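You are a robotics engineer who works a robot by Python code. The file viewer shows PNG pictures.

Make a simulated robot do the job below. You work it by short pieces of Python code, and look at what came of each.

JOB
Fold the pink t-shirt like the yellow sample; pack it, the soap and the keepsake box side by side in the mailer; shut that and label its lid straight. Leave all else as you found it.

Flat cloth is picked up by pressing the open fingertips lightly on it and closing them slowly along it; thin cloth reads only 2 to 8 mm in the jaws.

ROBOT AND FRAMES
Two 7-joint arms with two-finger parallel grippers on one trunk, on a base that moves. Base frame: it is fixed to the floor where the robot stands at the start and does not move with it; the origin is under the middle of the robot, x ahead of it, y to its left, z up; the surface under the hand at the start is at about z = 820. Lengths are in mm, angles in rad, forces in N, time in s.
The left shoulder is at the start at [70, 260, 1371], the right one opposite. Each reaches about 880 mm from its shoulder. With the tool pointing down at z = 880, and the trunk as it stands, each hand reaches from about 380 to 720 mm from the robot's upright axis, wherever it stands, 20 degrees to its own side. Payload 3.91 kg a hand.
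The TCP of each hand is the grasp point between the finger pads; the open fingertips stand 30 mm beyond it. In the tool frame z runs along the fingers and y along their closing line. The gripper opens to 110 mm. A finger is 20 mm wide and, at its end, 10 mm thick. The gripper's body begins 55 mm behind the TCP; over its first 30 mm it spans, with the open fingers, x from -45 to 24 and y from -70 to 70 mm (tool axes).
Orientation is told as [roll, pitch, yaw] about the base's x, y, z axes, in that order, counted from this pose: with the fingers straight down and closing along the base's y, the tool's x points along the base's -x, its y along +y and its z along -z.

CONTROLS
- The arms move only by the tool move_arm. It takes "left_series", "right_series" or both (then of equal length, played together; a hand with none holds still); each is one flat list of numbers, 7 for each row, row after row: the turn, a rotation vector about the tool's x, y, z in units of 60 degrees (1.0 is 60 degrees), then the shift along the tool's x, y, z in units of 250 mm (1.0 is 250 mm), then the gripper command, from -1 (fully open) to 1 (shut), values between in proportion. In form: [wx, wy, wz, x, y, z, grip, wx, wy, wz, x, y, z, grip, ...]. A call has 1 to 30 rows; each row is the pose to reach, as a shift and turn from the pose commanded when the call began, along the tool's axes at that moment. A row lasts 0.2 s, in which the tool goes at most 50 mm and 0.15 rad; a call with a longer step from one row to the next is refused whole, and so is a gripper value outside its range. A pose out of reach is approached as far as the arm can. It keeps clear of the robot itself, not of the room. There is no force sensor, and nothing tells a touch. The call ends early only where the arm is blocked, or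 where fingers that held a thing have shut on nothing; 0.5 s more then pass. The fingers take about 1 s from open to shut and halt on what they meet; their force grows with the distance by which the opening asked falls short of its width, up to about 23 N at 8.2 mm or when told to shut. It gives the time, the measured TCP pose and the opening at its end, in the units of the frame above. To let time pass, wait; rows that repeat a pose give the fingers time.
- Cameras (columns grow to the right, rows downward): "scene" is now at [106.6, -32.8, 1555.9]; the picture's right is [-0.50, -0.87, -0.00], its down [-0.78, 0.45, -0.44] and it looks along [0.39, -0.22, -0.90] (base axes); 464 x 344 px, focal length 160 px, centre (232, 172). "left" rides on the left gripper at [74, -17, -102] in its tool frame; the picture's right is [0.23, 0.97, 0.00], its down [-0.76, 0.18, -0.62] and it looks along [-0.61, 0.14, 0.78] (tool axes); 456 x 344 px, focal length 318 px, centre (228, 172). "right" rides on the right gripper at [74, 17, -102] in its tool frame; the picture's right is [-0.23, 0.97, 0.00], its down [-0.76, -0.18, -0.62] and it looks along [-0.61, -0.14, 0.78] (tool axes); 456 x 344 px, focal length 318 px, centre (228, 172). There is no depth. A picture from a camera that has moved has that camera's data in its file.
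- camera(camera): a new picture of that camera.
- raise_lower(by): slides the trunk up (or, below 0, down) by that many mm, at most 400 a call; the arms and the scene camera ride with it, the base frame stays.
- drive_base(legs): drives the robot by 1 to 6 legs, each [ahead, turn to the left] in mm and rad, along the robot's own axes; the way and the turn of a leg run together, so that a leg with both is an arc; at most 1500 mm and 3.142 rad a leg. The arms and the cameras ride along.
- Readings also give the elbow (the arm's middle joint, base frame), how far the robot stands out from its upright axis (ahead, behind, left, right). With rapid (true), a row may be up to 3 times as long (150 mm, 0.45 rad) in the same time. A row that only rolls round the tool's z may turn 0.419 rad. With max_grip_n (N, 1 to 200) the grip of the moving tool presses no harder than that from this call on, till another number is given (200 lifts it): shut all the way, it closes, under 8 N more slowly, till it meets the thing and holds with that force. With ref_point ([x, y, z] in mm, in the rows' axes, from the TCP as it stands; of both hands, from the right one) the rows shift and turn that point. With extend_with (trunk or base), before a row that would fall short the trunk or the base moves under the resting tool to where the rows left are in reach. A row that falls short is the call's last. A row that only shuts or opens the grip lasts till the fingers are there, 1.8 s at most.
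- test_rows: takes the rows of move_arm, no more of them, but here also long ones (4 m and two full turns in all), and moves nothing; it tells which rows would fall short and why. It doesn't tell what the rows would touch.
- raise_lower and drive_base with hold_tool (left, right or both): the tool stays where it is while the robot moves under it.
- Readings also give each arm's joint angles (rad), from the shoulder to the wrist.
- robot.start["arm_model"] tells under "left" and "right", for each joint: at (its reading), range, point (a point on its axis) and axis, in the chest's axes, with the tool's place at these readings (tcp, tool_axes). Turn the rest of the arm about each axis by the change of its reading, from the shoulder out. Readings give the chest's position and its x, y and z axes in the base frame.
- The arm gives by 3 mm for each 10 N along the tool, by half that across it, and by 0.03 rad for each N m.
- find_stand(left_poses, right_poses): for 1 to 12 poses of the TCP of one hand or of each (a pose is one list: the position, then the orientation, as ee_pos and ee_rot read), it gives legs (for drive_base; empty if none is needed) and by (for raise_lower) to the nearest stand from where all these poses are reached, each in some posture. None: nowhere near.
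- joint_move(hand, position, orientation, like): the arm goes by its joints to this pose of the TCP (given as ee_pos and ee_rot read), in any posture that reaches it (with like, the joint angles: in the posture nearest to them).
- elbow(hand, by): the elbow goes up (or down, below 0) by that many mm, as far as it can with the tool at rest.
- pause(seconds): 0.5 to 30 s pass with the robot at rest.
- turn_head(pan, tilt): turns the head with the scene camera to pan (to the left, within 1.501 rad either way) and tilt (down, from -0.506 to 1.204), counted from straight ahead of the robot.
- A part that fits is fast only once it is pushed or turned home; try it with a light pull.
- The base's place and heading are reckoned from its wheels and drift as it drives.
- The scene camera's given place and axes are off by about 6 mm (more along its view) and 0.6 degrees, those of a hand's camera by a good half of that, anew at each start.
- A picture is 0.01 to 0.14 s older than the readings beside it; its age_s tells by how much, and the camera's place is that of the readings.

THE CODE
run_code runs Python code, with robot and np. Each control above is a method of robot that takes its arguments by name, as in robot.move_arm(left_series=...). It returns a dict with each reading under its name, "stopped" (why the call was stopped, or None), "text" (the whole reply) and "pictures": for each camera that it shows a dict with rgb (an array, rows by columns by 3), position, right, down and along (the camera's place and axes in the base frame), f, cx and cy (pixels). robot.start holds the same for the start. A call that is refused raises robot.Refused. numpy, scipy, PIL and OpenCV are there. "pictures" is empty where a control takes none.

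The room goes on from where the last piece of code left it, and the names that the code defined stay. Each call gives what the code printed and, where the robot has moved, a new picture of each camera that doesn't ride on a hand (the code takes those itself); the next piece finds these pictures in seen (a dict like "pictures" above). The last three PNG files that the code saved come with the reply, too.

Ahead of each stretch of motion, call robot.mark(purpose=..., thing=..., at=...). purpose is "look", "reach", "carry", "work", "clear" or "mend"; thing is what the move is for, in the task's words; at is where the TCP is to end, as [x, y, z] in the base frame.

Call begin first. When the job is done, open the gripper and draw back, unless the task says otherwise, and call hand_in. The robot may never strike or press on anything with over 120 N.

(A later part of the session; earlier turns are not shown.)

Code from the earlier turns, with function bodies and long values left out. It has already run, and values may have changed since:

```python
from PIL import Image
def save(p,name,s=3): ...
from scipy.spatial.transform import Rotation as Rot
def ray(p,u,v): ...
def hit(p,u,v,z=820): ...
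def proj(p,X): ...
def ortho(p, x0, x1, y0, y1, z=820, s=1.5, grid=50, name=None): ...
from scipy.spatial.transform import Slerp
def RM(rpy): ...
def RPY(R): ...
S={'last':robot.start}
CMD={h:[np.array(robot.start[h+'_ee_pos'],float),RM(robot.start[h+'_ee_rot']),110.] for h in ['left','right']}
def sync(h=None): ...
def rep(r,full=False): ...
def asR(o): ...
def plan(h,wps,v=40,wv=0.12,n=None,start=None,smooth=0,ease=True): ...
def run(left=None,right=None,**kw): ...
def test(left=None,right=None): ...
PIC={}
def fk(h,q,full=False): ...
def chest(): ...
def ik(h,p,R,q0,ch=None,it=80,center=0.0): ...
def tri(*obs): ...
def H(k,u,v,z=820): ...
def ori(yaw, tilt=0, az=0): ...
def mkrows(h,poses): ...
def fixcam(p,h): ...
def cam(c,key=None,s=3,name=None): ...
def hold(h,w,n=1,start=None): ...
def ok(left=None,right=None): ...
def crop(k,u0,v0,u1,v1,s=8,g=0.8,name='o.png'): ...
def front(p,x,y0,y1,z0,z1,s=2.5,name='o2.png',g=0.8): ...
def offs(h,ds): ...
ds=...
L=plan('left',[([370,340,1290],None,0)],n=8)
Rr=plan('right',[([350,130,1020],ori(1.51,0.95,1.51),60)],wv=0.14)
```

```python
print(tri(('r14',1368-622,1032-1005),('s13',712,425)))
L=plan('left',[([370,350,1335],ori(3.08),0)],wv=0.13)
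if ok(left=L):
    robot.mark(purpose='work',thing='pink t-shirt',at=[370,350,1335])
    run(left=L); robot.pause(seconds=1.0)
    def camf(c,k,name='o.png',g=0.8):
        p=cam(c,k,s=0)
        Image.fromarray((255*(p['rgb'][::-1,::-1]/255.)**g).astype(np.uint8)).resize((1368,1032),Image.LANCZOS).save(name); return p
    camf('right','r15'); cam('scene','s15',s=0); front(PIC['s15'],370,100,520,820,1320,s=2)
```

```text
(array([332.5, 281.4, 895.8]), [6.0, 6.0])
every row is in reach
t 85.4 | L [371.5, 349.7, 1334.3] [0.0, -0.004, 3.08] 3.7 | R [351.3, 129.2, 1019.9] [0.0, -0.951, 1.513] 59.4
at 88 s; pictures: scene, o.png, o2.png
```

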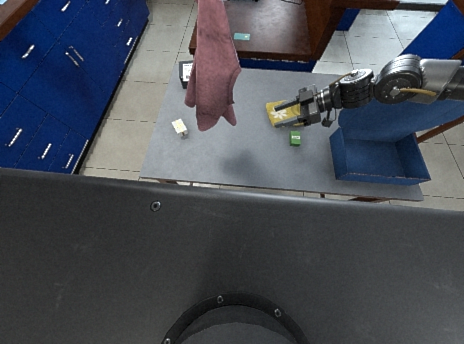

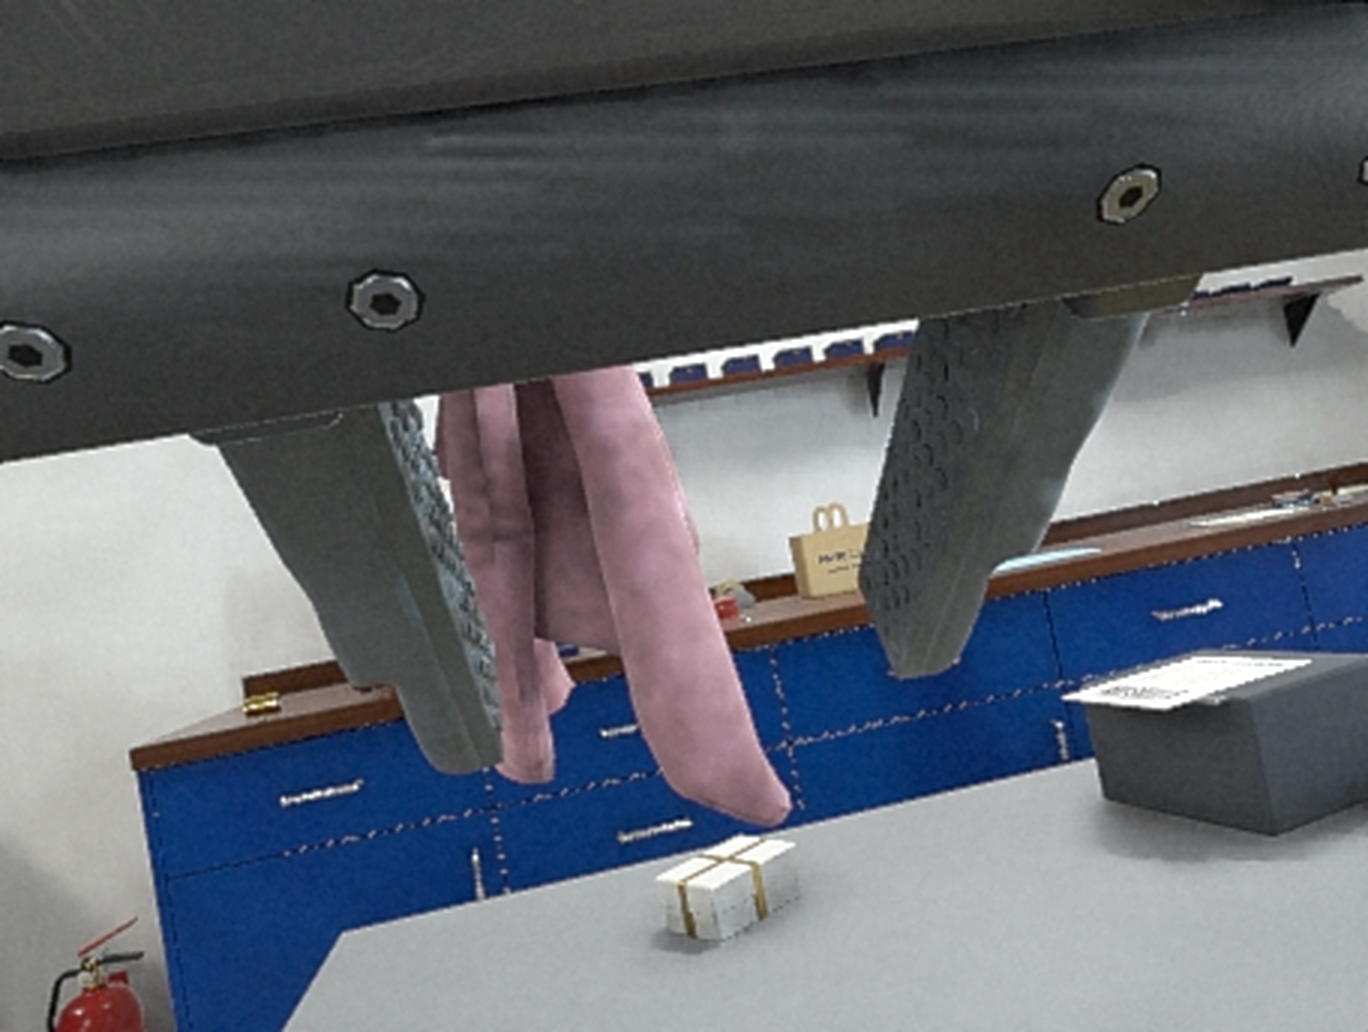

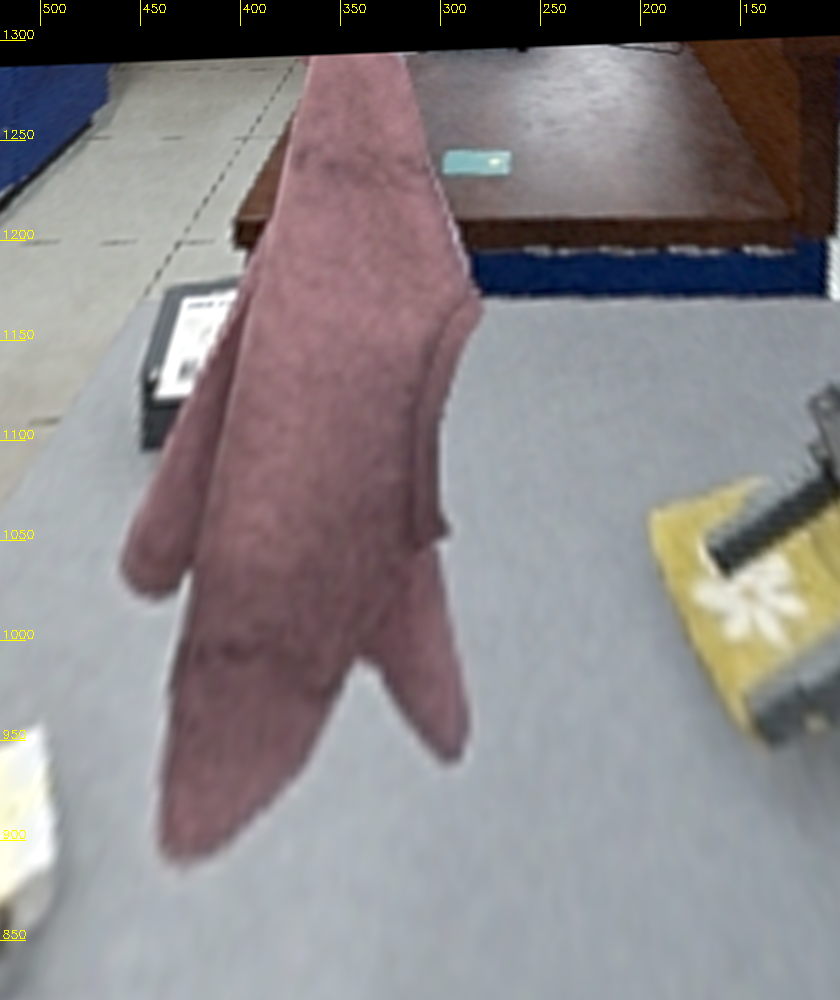

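```python
def uvfront(k,x,y,z): return proj(PIC[k],[x+0.06*(y-310),y,z])*3+1
for nm,(u,v),(y,z) in [('tip',(532,783),(426,887)),('seam',(515,535),(348,980)),('hemcorner',(778,826),(295,938))]:
    a=uvfront('s15',370,y,z); print(nm,tri(('r15',1368-u,1032-v),('s15',a[0],a[1])))
# edge points: intersect scene rays with the plane through the right camera and the edge seen edge-on
p=PIC['r15']; d1=ray(p,(1368-505)/3,(1032-420)/3); d2=ray(p,(1368-535)/3,(1032-770)/3); n=np.cross(d1,d2)
for y,z in [(298,1053),(320,1025),(340,992),(355,960),(370,935),(390,912),(410,895),(426,887),(441,900),(438,950),(430,1000)]:
    a=uvfront('s15',370,y,z); d=ray(PIC['s15'],(a[0]-1)/3,(a[1]-1)/3); o=PIC['s15']['position']
    t=((p['position']-o)@n)/(d@n); print((y,z),(o+t*d).round())
crop('s15',510,0,780,420,s=8,g=0.65,name='o2.png')
```

```text
tip (array([329. , 410.4, 942.9]), [6.8, 6.8])
seam (array([ 330.6,  341.1, 1034.5]), [3.2, 3.2])
hemcorner (array([387.9, 295.2, 927.2]), [8.3, 8.3])
(298, 1053) [ 336.  297. 1086.]
(320, 1025) [ 335.  317. 1064.]
(340, 992) [ 333.  335. 1037.]
(355, 960) [ 331.  348. 1012.]
(370, 935) [329. 361. 993.]
(390, 912) [328. 378. 976.]
(410, 895) [327. 395. 963.]
(426, 887) [327. 409. 958.]
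(441, 900) [328. 422. 969.]
(438, 950) [ 331.  421. 1008.]
(430, 1000) [ 335.  415. 1047.]
at 88 s; pictures: o2.png
```

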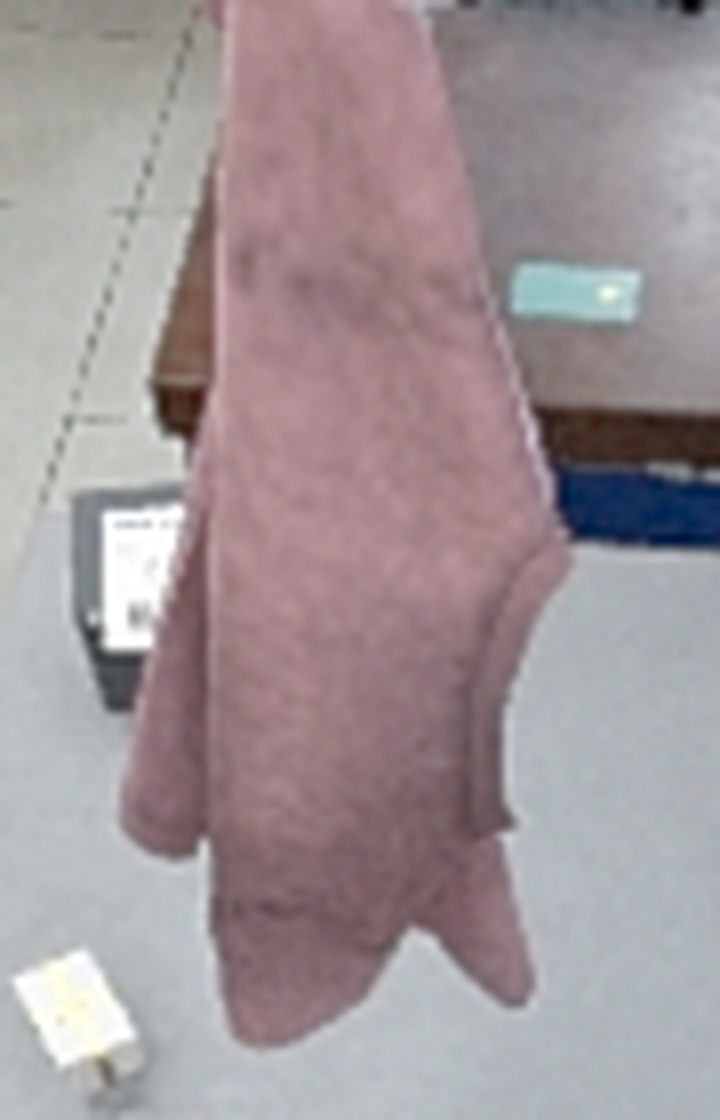

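```python
og=ori(1.2,1.5,1.2); zt=og[:,2]
G=np.array([324,371,980.])
Rr=plan('right',[([290,230,995],ori(1.3,1.3,1.3),56),(G-zt*65,og,56)],v=35,smooth=0.8)
if ok(right=Rr+[(G,og,56)]):
    robot.mark(purpose='reach',thing='pink t-shirt',at=list(G))
    run(right=Rr); camf('right','r16'); cam('scene','s16',s=0); front(PIC['s16'],329,100,520,820,1320,s=2)
```

```text
every row is in reach
t 91.3 | L [371.1, 349.4, 1334.6] [0.0, -0.002, 3.082] 3.7 | R [301.7, 310.8, 985.2] [0.024, -1.497, 1.176] 56.4
at 91 s; pictures: scene, o.png, o2.png
```

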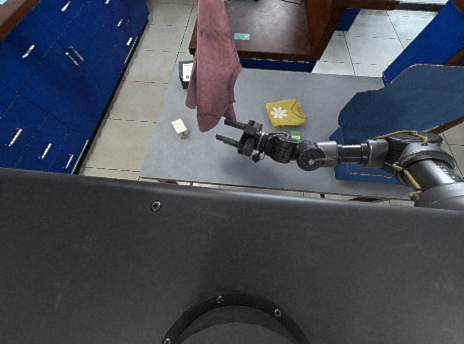

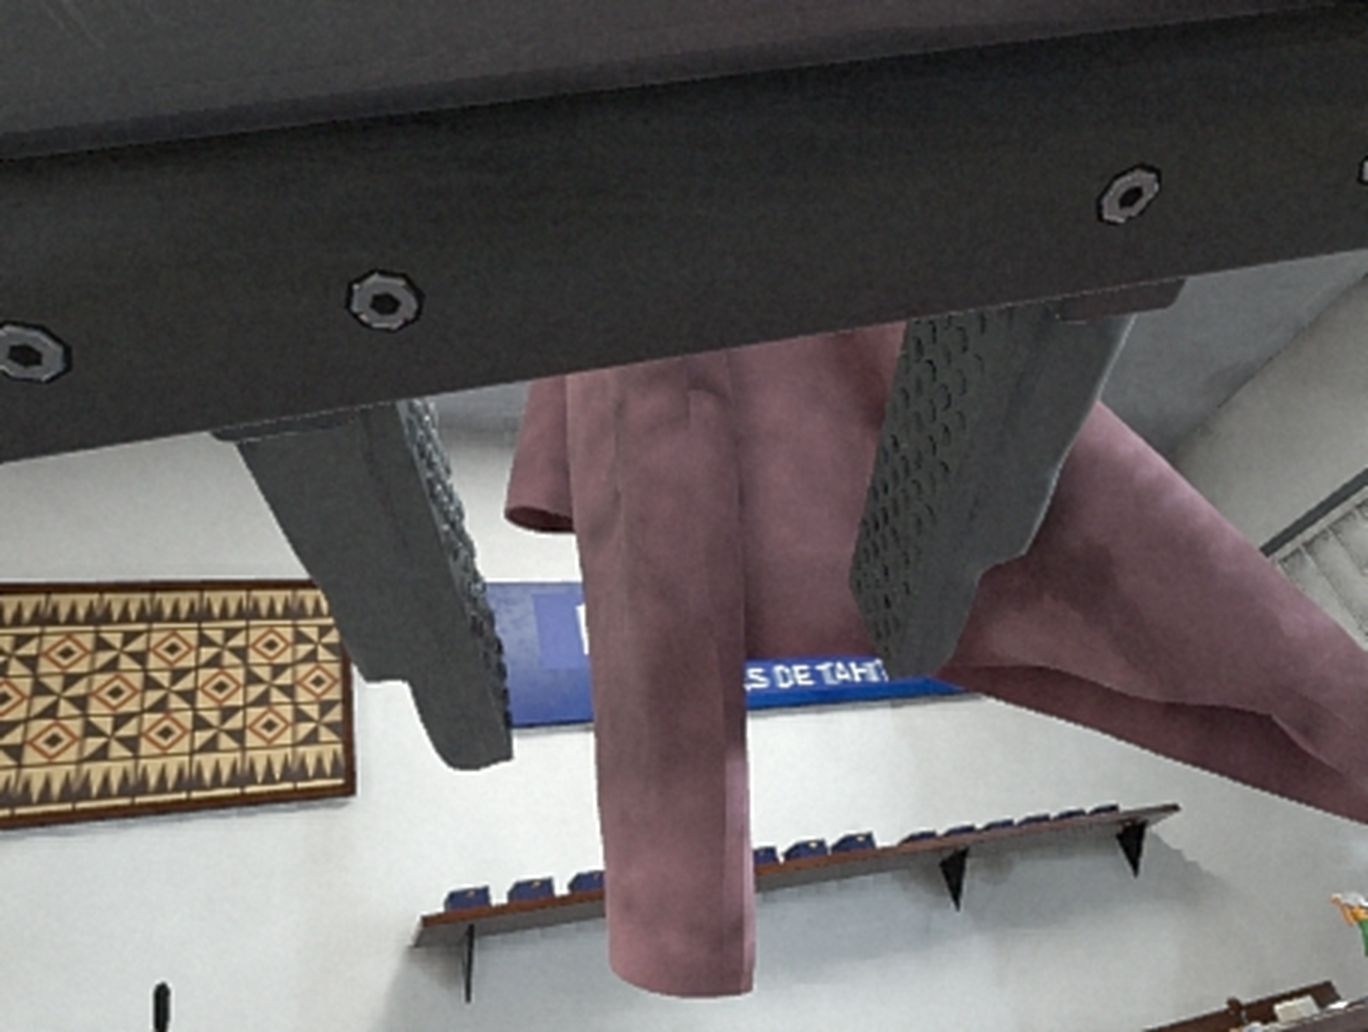

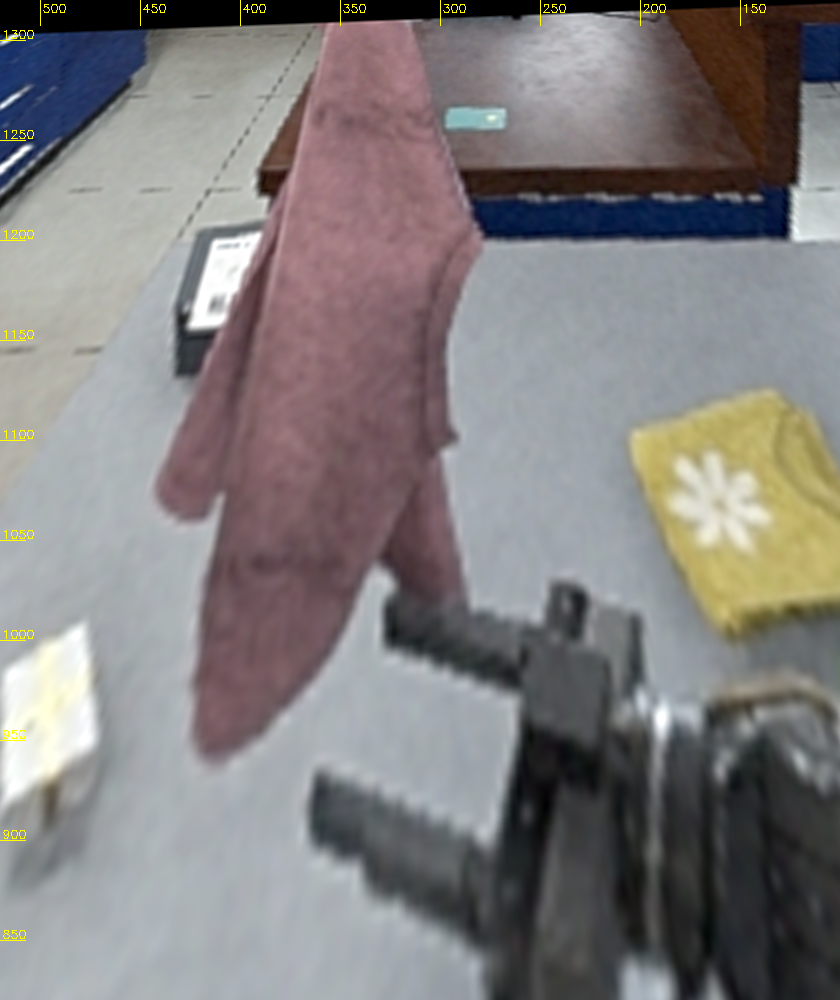

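```python
F=lambda k,u,v:(k,1368-u,1032-v)
tip=tri(F('r16',700,995),F('r15',532,783)); print(tip)
print(tri(F('r16',690,385),F('r15',515,535)))
print(tri(F('r16',700,995),('s16',*uvfront('s16',329,412,938))))
G=np.array([324,373,972.])
Rr=plan('right',[(G,og,56)],v=25)
if ok(right=Rr):
    robot.mark(purpose='reach',thing='pink t-shirt',at=list(G))
    run(right=Rr); camf('right','r17'); cam('scene','s17',s=0); front(PIC['s17'],329,100,520,820,1320,s=2)
```

```text
(array([323.7, 387.1, 943.4]), [0.1, 0.1])
(array([ 329.4,  336.2, 1038.7]), [4.3, 4.3])
(array([332. , 409.5, 945.5]), [2.0, 2.0])
every row is in reach
t 92.5 | L [371.1, 349.6, 1334.4] [0.0, -0.002, 3.082] 3.7 | R [324.8, 373.5, 972.8] [0.026, -1.498, 1.173] 56.4
at 94 s; pictures: scene, o.png, o2.png
```

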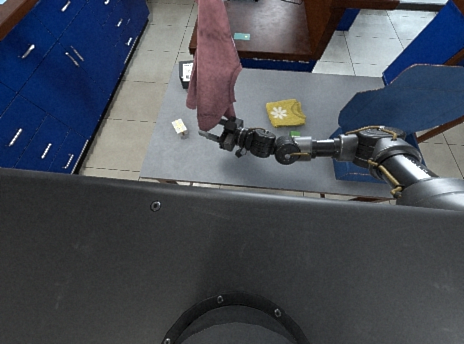

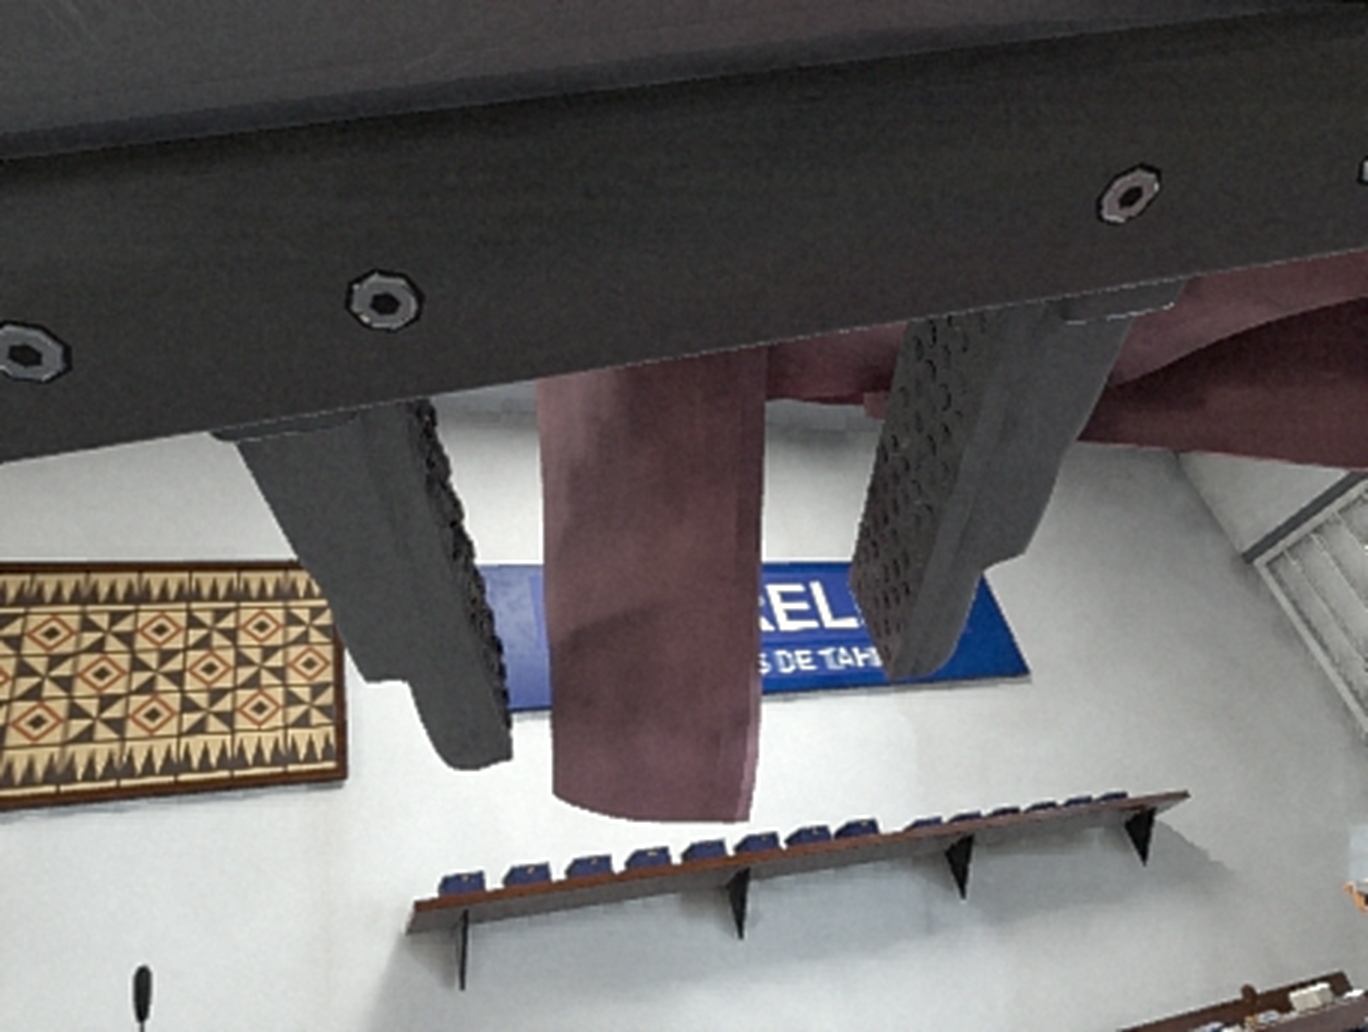

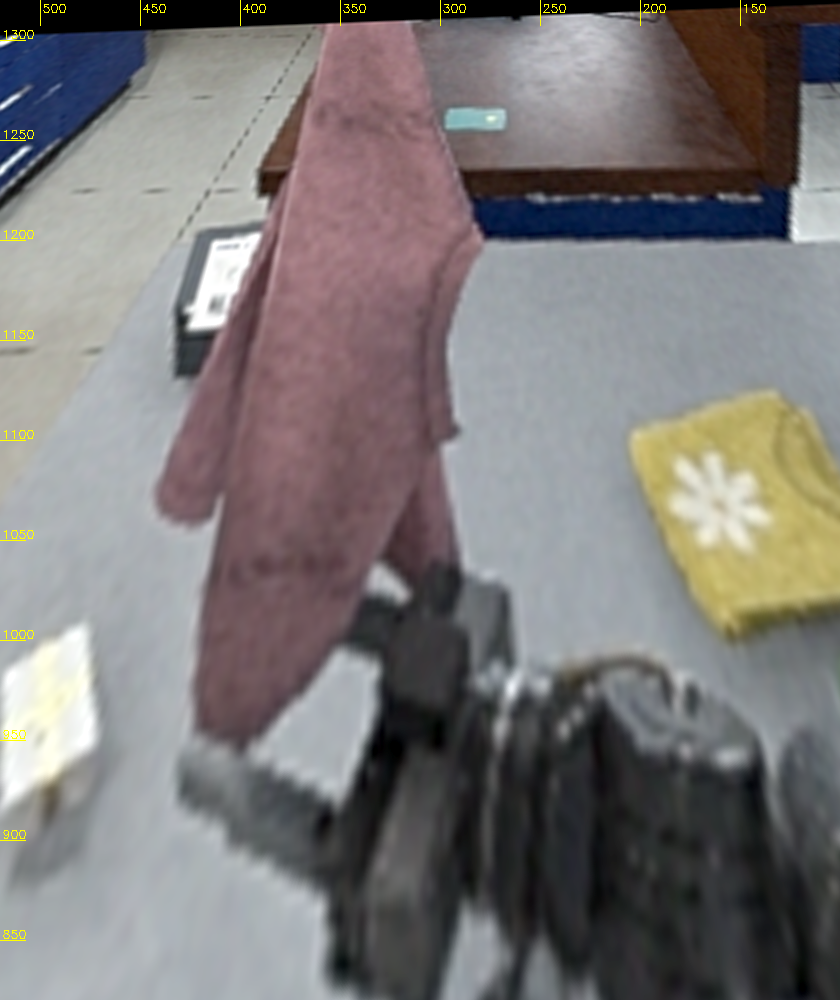

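```python
robot.mark(purpose='work',thing='pink t-shirt',at=[324,373,972])
run(right=hold('right',0))
if S['last']['right_gripper_width']>1:
    A0=CMD['left'][0].copy(); B0=CMD['right'][0].copy()
    wl=[];wr=[]
    for i,t in enumerate(np.linspace(0,1,6)[1:]):
        ang=-0.065+t*(np.pi/2+0.065); c=(A0+B0)/2*(1-t)+np.array([340,310,1230.])*t
        D=362*(1-t)+330*t-25*np.sin(np.pi*t)
        d=np.array([(A0-B0)[0]*(1-t)+20*t,D*np.sin(ang),D*np.cos(ang)])
        wl.append((c+d/2,ori(3.08+1.57*t),0)); wr.append((c-d/2,ori(1.2+0.31*t,1.5*(1-t),1.2+0.31*t),0))
    def plan2(wl,wr,n):
        # same timing for both hands: waypoints evenly spaced in time
        outs=[]
        for h,w in (('left',wl),('right',wr)):
            K=[CMD[h]]+[(np.array(p,float),asR(o),g) for p,o,g in w]; T=np.linspace(0,1,len(K))
            from scipy.interpolate import PchipInterpolator as PC
            f=PC(T,np.array([k[0] for k in K])); sl=Slerp(T,Rot.from_matrix([k[1] for k in K]))
            vel=np.ones(n); vel[0]=vel[-1]=0.5; u=np.minimum(1,np.cumsum(vel)/vel.sum())
            outs.append([(f(t),sl(t).as_matrix(),float(np.interp(t,T,[k[2] for k in K]))) for t in u])
        return outs
    L,Rr=plan2(wl,wr,15)
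    if ok(left=L,right=Rr):
        robot.mark(purpose='work',thing='pink t-shirt',at=list(Rr[-1][0]))
        run(left=L,right=Rr); cam('right','r18',s=2); cam('left','l18',s=2); cam('scene','s18',s=0); front(PIC['s18'],340,100,520,820,1320,s=2)
```

```text
t 94.5 | L [371.1, 349.5, 1334.6] [0.0, -0.002, 3.082] 3.7 | R [325.1, 373.0, 972.4] [0.033, -1.497, 1.168] 3.2
every row is in reach
t 98.2 | L [350.9, 474.4, 1229.7] [-0.003, -0.002, -1.634] 3.6 | R [330.9, 144.4, 1230.1] [0.005, -0.004, 1.51] 3.2
at 99 s; pictures: scene, right.png, left.png, o2.png
```

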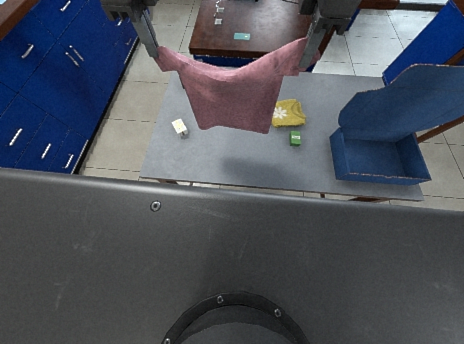

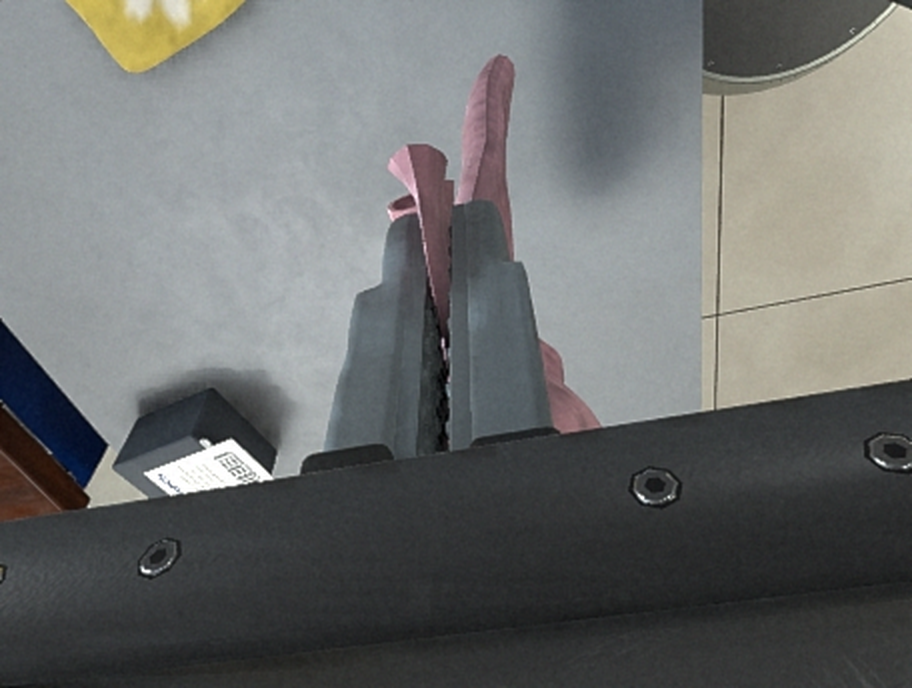

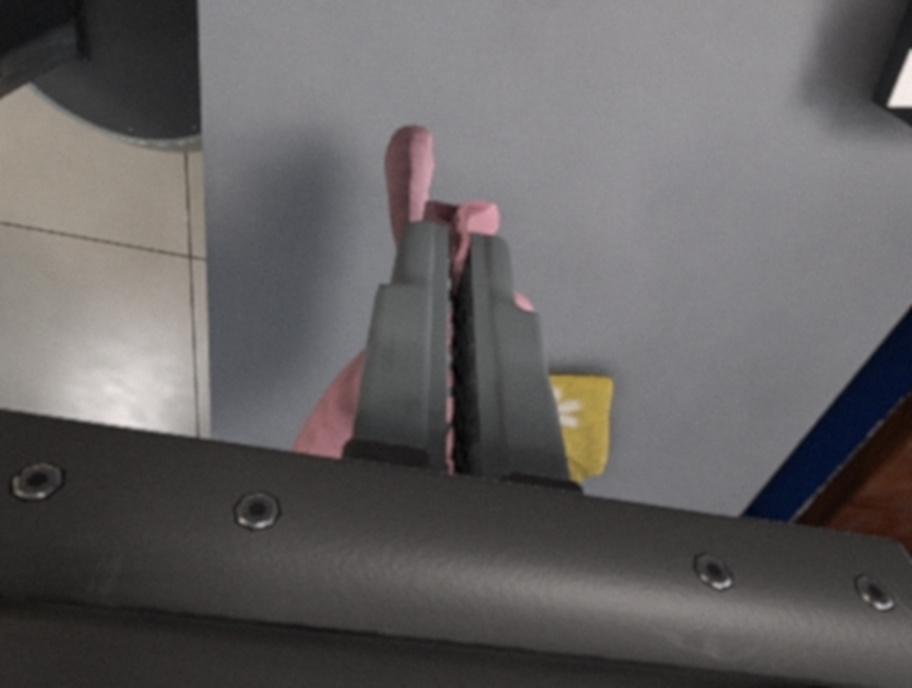

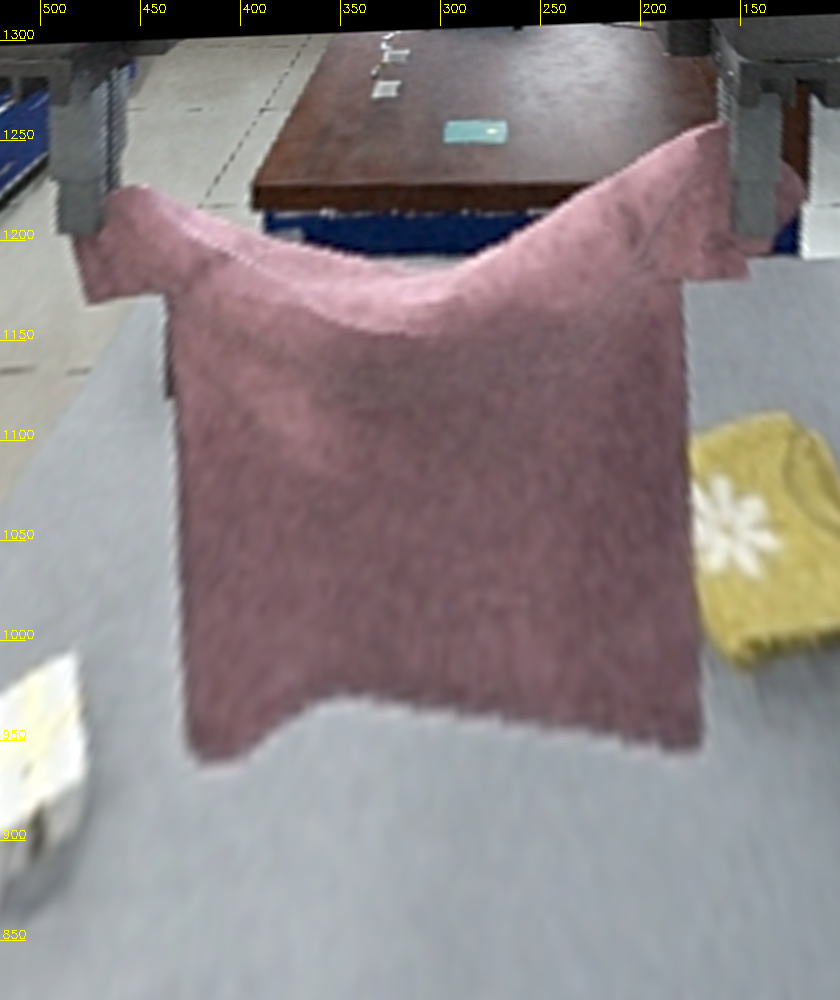

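```python
hd=-0.05
ex=np.array([np.cos(hd),np.sin(hd),0]); ey=np.array([-np.sin(hd),np.cos(hd),0])
def pair(x,z,half,yc=317):
    c=np.array([x,yc+np.tan(hd)*(x-430),z]); return c+ey*half,c-ey*half
pts=[(275,1175,168),(235,1122,169),(290,1070,169),(380,1005,169),(460,965,169),(515,950,169)]
wl=[(pair(*p)[0],ori(4.66),0) for p in pts]; wr=[(pair(*p)[1],ori(1.52),0) for p in pts]
L,Rr=plan2(wl,wr,22)
if ok(left=L,right=Rr):
    robot.mark(purpose='work',thing='pink t-shirt',at=list(L[-1][0]))
    run(left=L,right=Rr); cam('right','r19',s=2); cam('left','l19',s=2); cam('scene','s19',s=0)
    ortho(PIC['s19'],150,700,50,600,z=822,s=2,name='o.png');
```

```text
every row is in reach
t 104.2 | L [523.7, 481.6, 950.3] [0.0, 0.0, -1.621] 3.6 | R [507.2, 144.6, 949.5] [0.0, -0.004, 1.524] 3.2
at 105 s; pictures: scene, right.png, left.png, o.png
```

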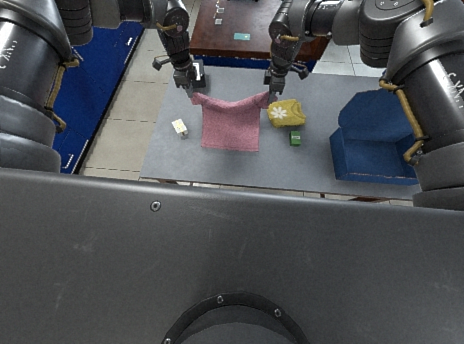

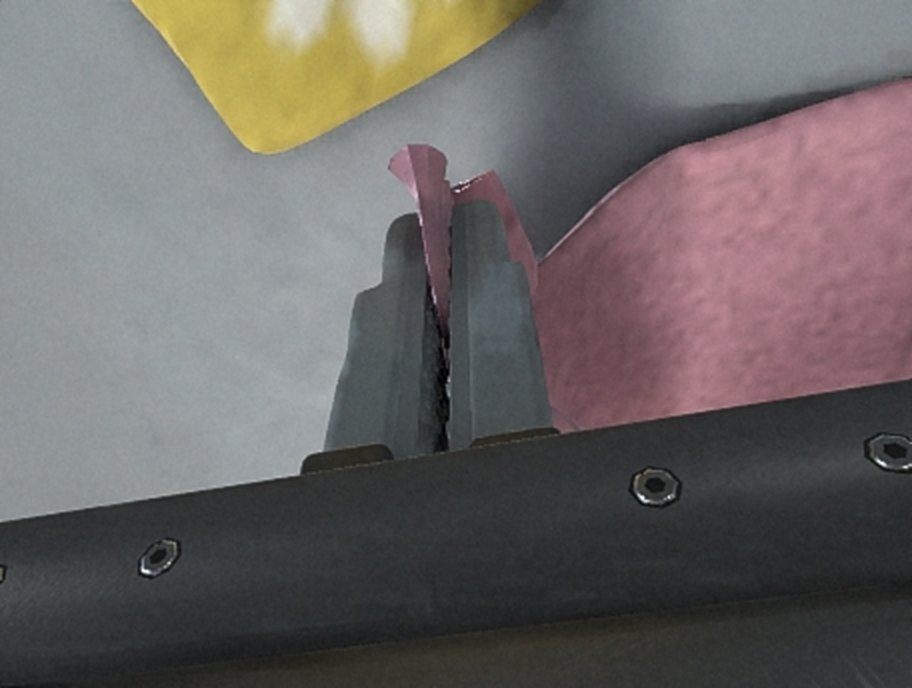

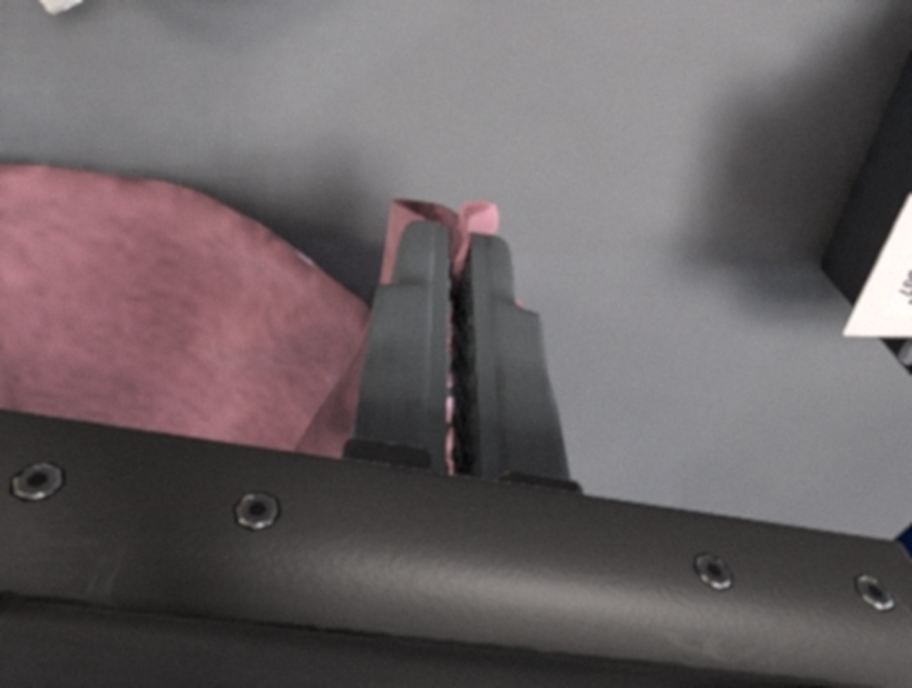

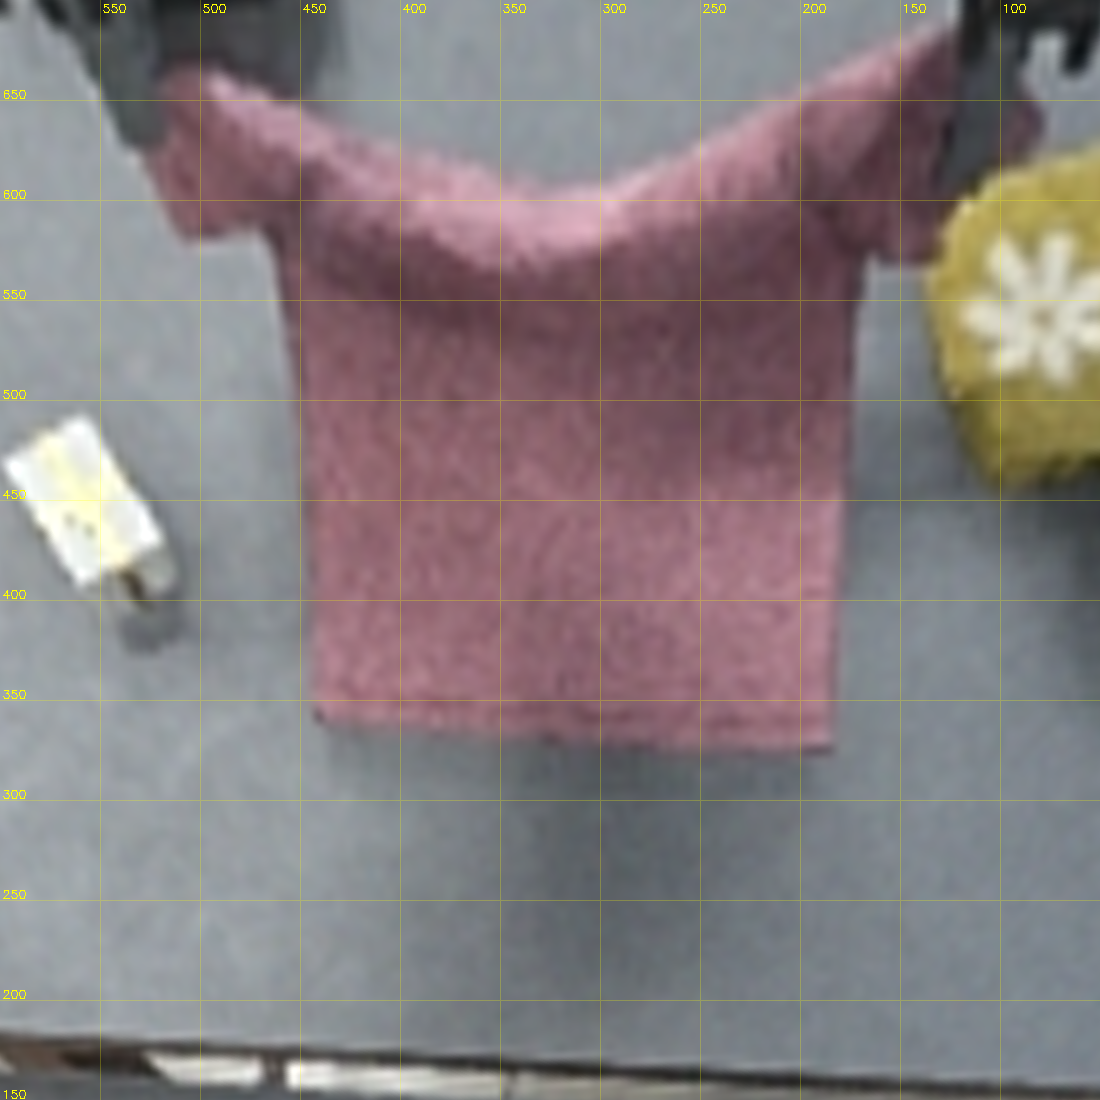

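```python
pts=[(505,935,169),(480,918,169),(452,897,169)]
wl=[(pair(*p)[0],ori(4.66),0) for p in pts]; wr=[(pair(*p)[1],ori(1.52),0) for p in pts]
L,Rr=plan2(wl,wr,7)
if ok(left=L,right=Rr):
    robot.mark(purpose='work',thing='pink t-shirt',at=list(L[-1][0]))
    run(left=L,right=Rr); cam('right','r20',s=2); cam('left','l20',s=2); cam('scene','s20',s=0)
    ortho(PIC['s20'],150,700,50,600,z=822,s=2,name='o.png');
```

```text
every row is in reach
t 106.7 | L [460.7, 483.8, 896.2] [0.0, 0.0, -1.621] 3.6 | R [444.6, 147.2, 896.9] [0.002, -0.005, 1.524] 3.2
at 107 s; pictures: scene, right.png, left.png, o.png
```

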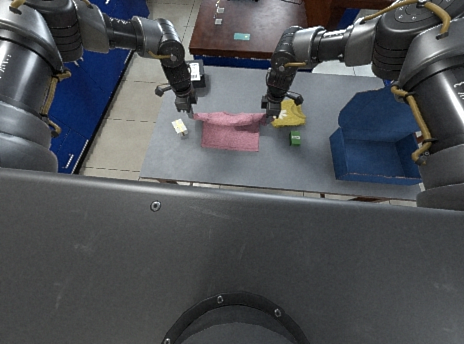

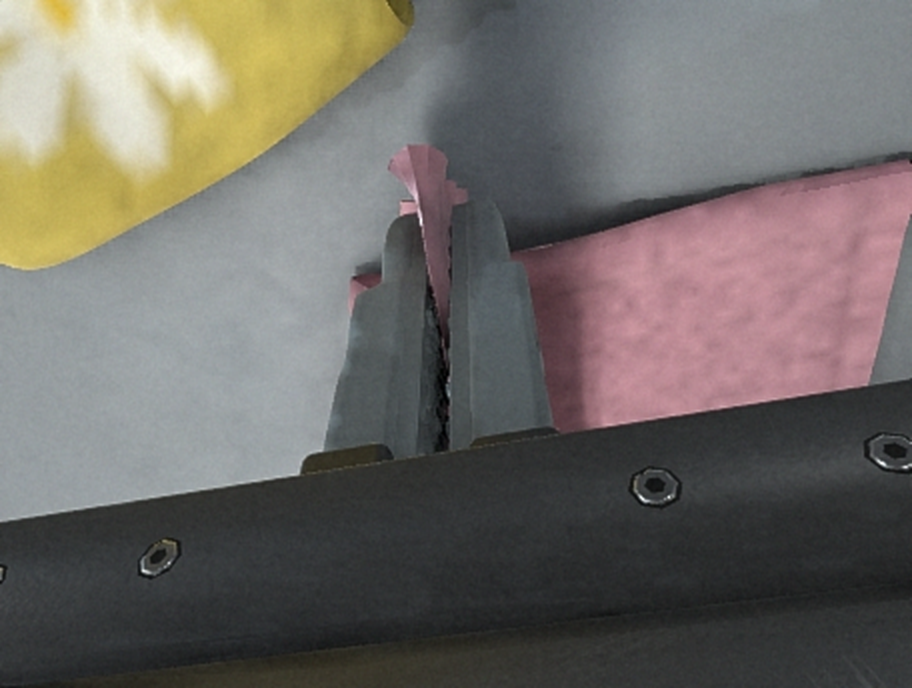

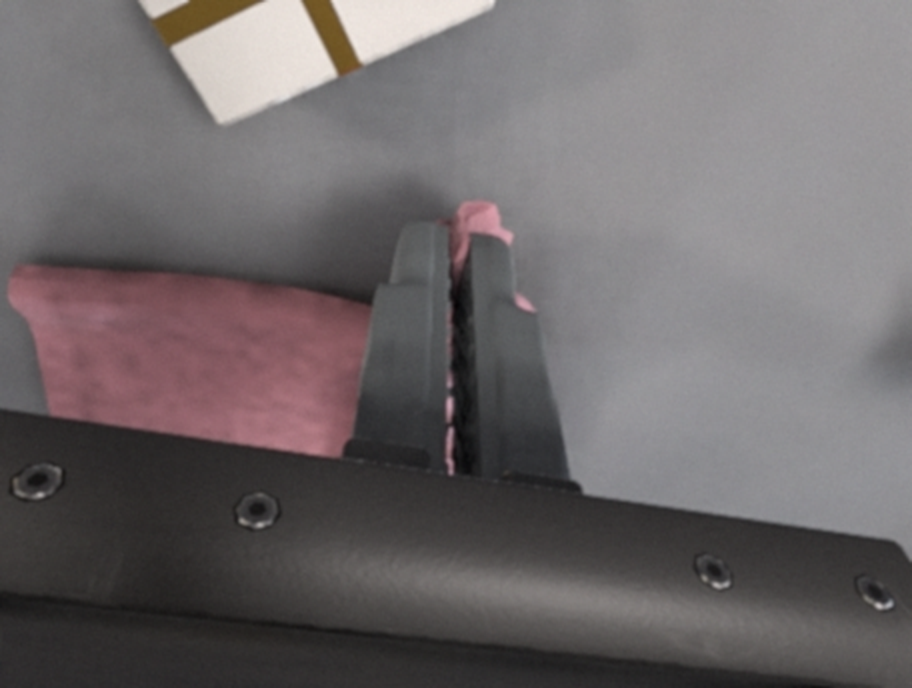

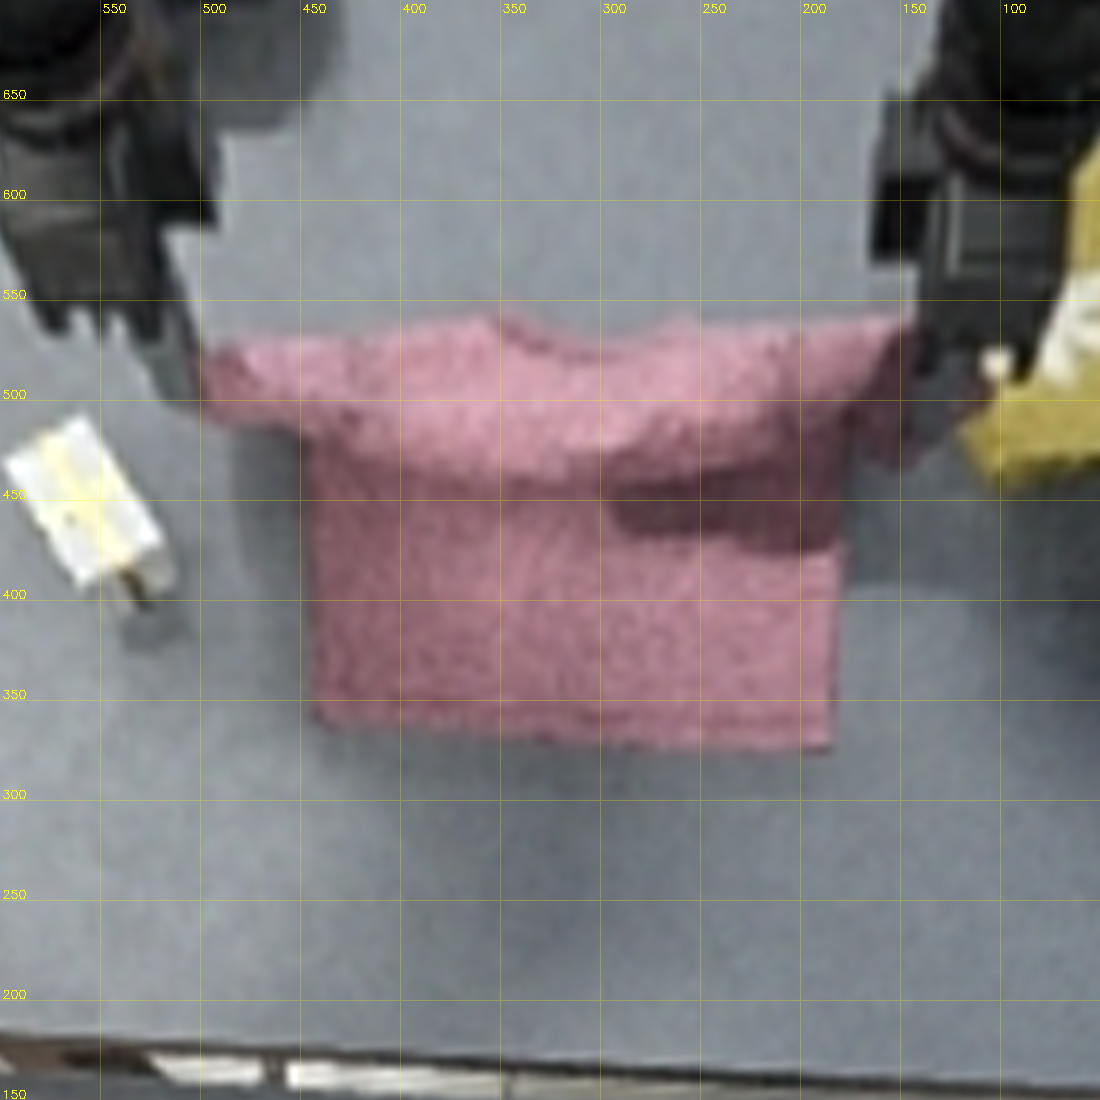

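```python
pts=[(448,880,169),(452,864,169)]
wl=[(pair(*p)[0],ori(4.66,t,np.pi+hd),0) for p,t in zip(pts,(0.15,0.35))]; wr=[(pair(*p)[1],ori(1.52,t,np.pi+hd),0) for p,t in zip(pts,(0.15,0.35))]
L,Rr=plan2(wl,wr,4)
if ok(left=L,right=Rr):
    robot.mark(purpose='work',thing='pink t-shirt',at=list(L[-1][0]))
    run(left=L,right=Rr)
    robot.mark(purpose='clear',thing='pink t-shirt',at=[470,490,930])
    run(left=hold('left',36),right=hold('right',36))
    wl=[(CMD['left'][0]+[22,3,30],CMD['left'][1],36),([450,490,950],ori(4.66,0.1,np.pi),40),([375,470,960],ori(4.66),40)]
    wr=[(CMD['right'][0]+[22,-3,35],CMD['right'][1],36),([440,140,950],ori(1.52,0.1,np.pi),40),([360,160,960],ori(1.52),40)]
    L,Rr=plan2(wl,wr,9)
    if ok(left=L,right=Rr):
        run(left=L,right=Rr); cam('right','r21',s=2); cam('left','l21',s=2); cam('scene','s21',s=0)
        ortho(PIC['s21'],150,700,50,600,z=822,s=2,name='o.png');
```

```text
every row is in reach
t 108.2 | L [460.6, 483.7, 864.2] [-0.349, -0.002, -1.623] 3.6 | R [444.8, 147.8, 863.3] [0.351, 0.002, 1.52] 3.2
t 109.0 | L [460.2, 483.7, 863.8] [-0.351, -0.002, -1.623] 35.6 | R [444.3, 147.7, 863.7] [0.353, 0.002, 1.52] 36.2
right hand would fall short: row 1, 2, 3 (row 1: joint 3 at its end (1 is at the shoulder); short by 6.0 mm and 0.0 rad; another posture of the arm reaches the last pose; with extend_with the robot looks for a place from which the rows are in reach)
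at 109 s; pictures: scene
```

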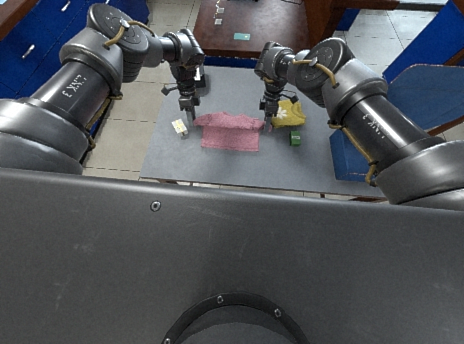

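```python
wl=[(CMD['left'][0]+[10,3,35],ori(4.66,0.22,np.pi),36),([440,490,950],ori(4.66,0.05,np.pi),40),([375,470,960],ori(4.66),40)]
wr=[(CMD['right'][0]+[10,-3,38],ori(1.52,0.22,np.pi),36),([425,140,950],ori(1.52,0.05,np.pi),40),([360,160,960],ori(1.52),40)]
L,Rr=plan2(wl,wr,9)
if ok(left=L,right=Rr):
    robot.mark(purpose='reach',thing='pink t-shirt',at=[375,470,960])
    run(left=L,right=Rr); cam('right','r21',s=2); cam('left','l21',s=2); cam('scene','s21',s=0)
    ortho(PIC['s21'],150,700,50,600,z=822,s=2,name='o.png');
    print(S['last']['text'])
```

```text
every row is in reach
t 111.3 | L [375.6, 469.0, 959.5] [0.0, -0.004, -1.623] 39.6 | R [361.1, 160.4, 960.3] [0.002, -0.002, 1.517] 40.2
time: 111.3
left_ee_pos: [375.6, 469.0, 959.5]
left_ee_rot: [0.0, -0.004, -1.623]
left_gripper_width: 39.6
left_joint angles: [1.749, 0.487, -2.04, 1.881, -1.155, 0.037, 1.374]
left_elbow: [308.0, 675.0, 1319.0]
right_ee_pos: [361.1, 160.4, 960.3]
right_ee_rot: [0.002, -0.002, 1.517]
right_gripper_width: 40.2
right_joint angles: [1.696, 0.215, -1.943, 1.733, -1.21, 0.068, 1.499]
right_elbow: [293.0, -51.0, 1307.0]
left joints allow a turn about the tool's z of: [4.363, -1.571]
right joints allow a turn about the tool's z of: [1.571, -4.712]
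trunk travel left (down, up): [-780.0, 160.0]
robot x, y, heading: [-127.4, 286.5, -0.057]
stands out: [560.0, 280.0, 490.0, 380.0]
chest position: [-130.7, 288.8, 1271.3]
chest axes: [[0.9981, -0.062, -0.0004], [0.062, 0.9981, -0.0001], [0.0004, 0.0001, 1.0]]
head pan, tilt: [0.098, 1.199]
at 111 s; pictures: scene, right.png, left.png, o.png
```

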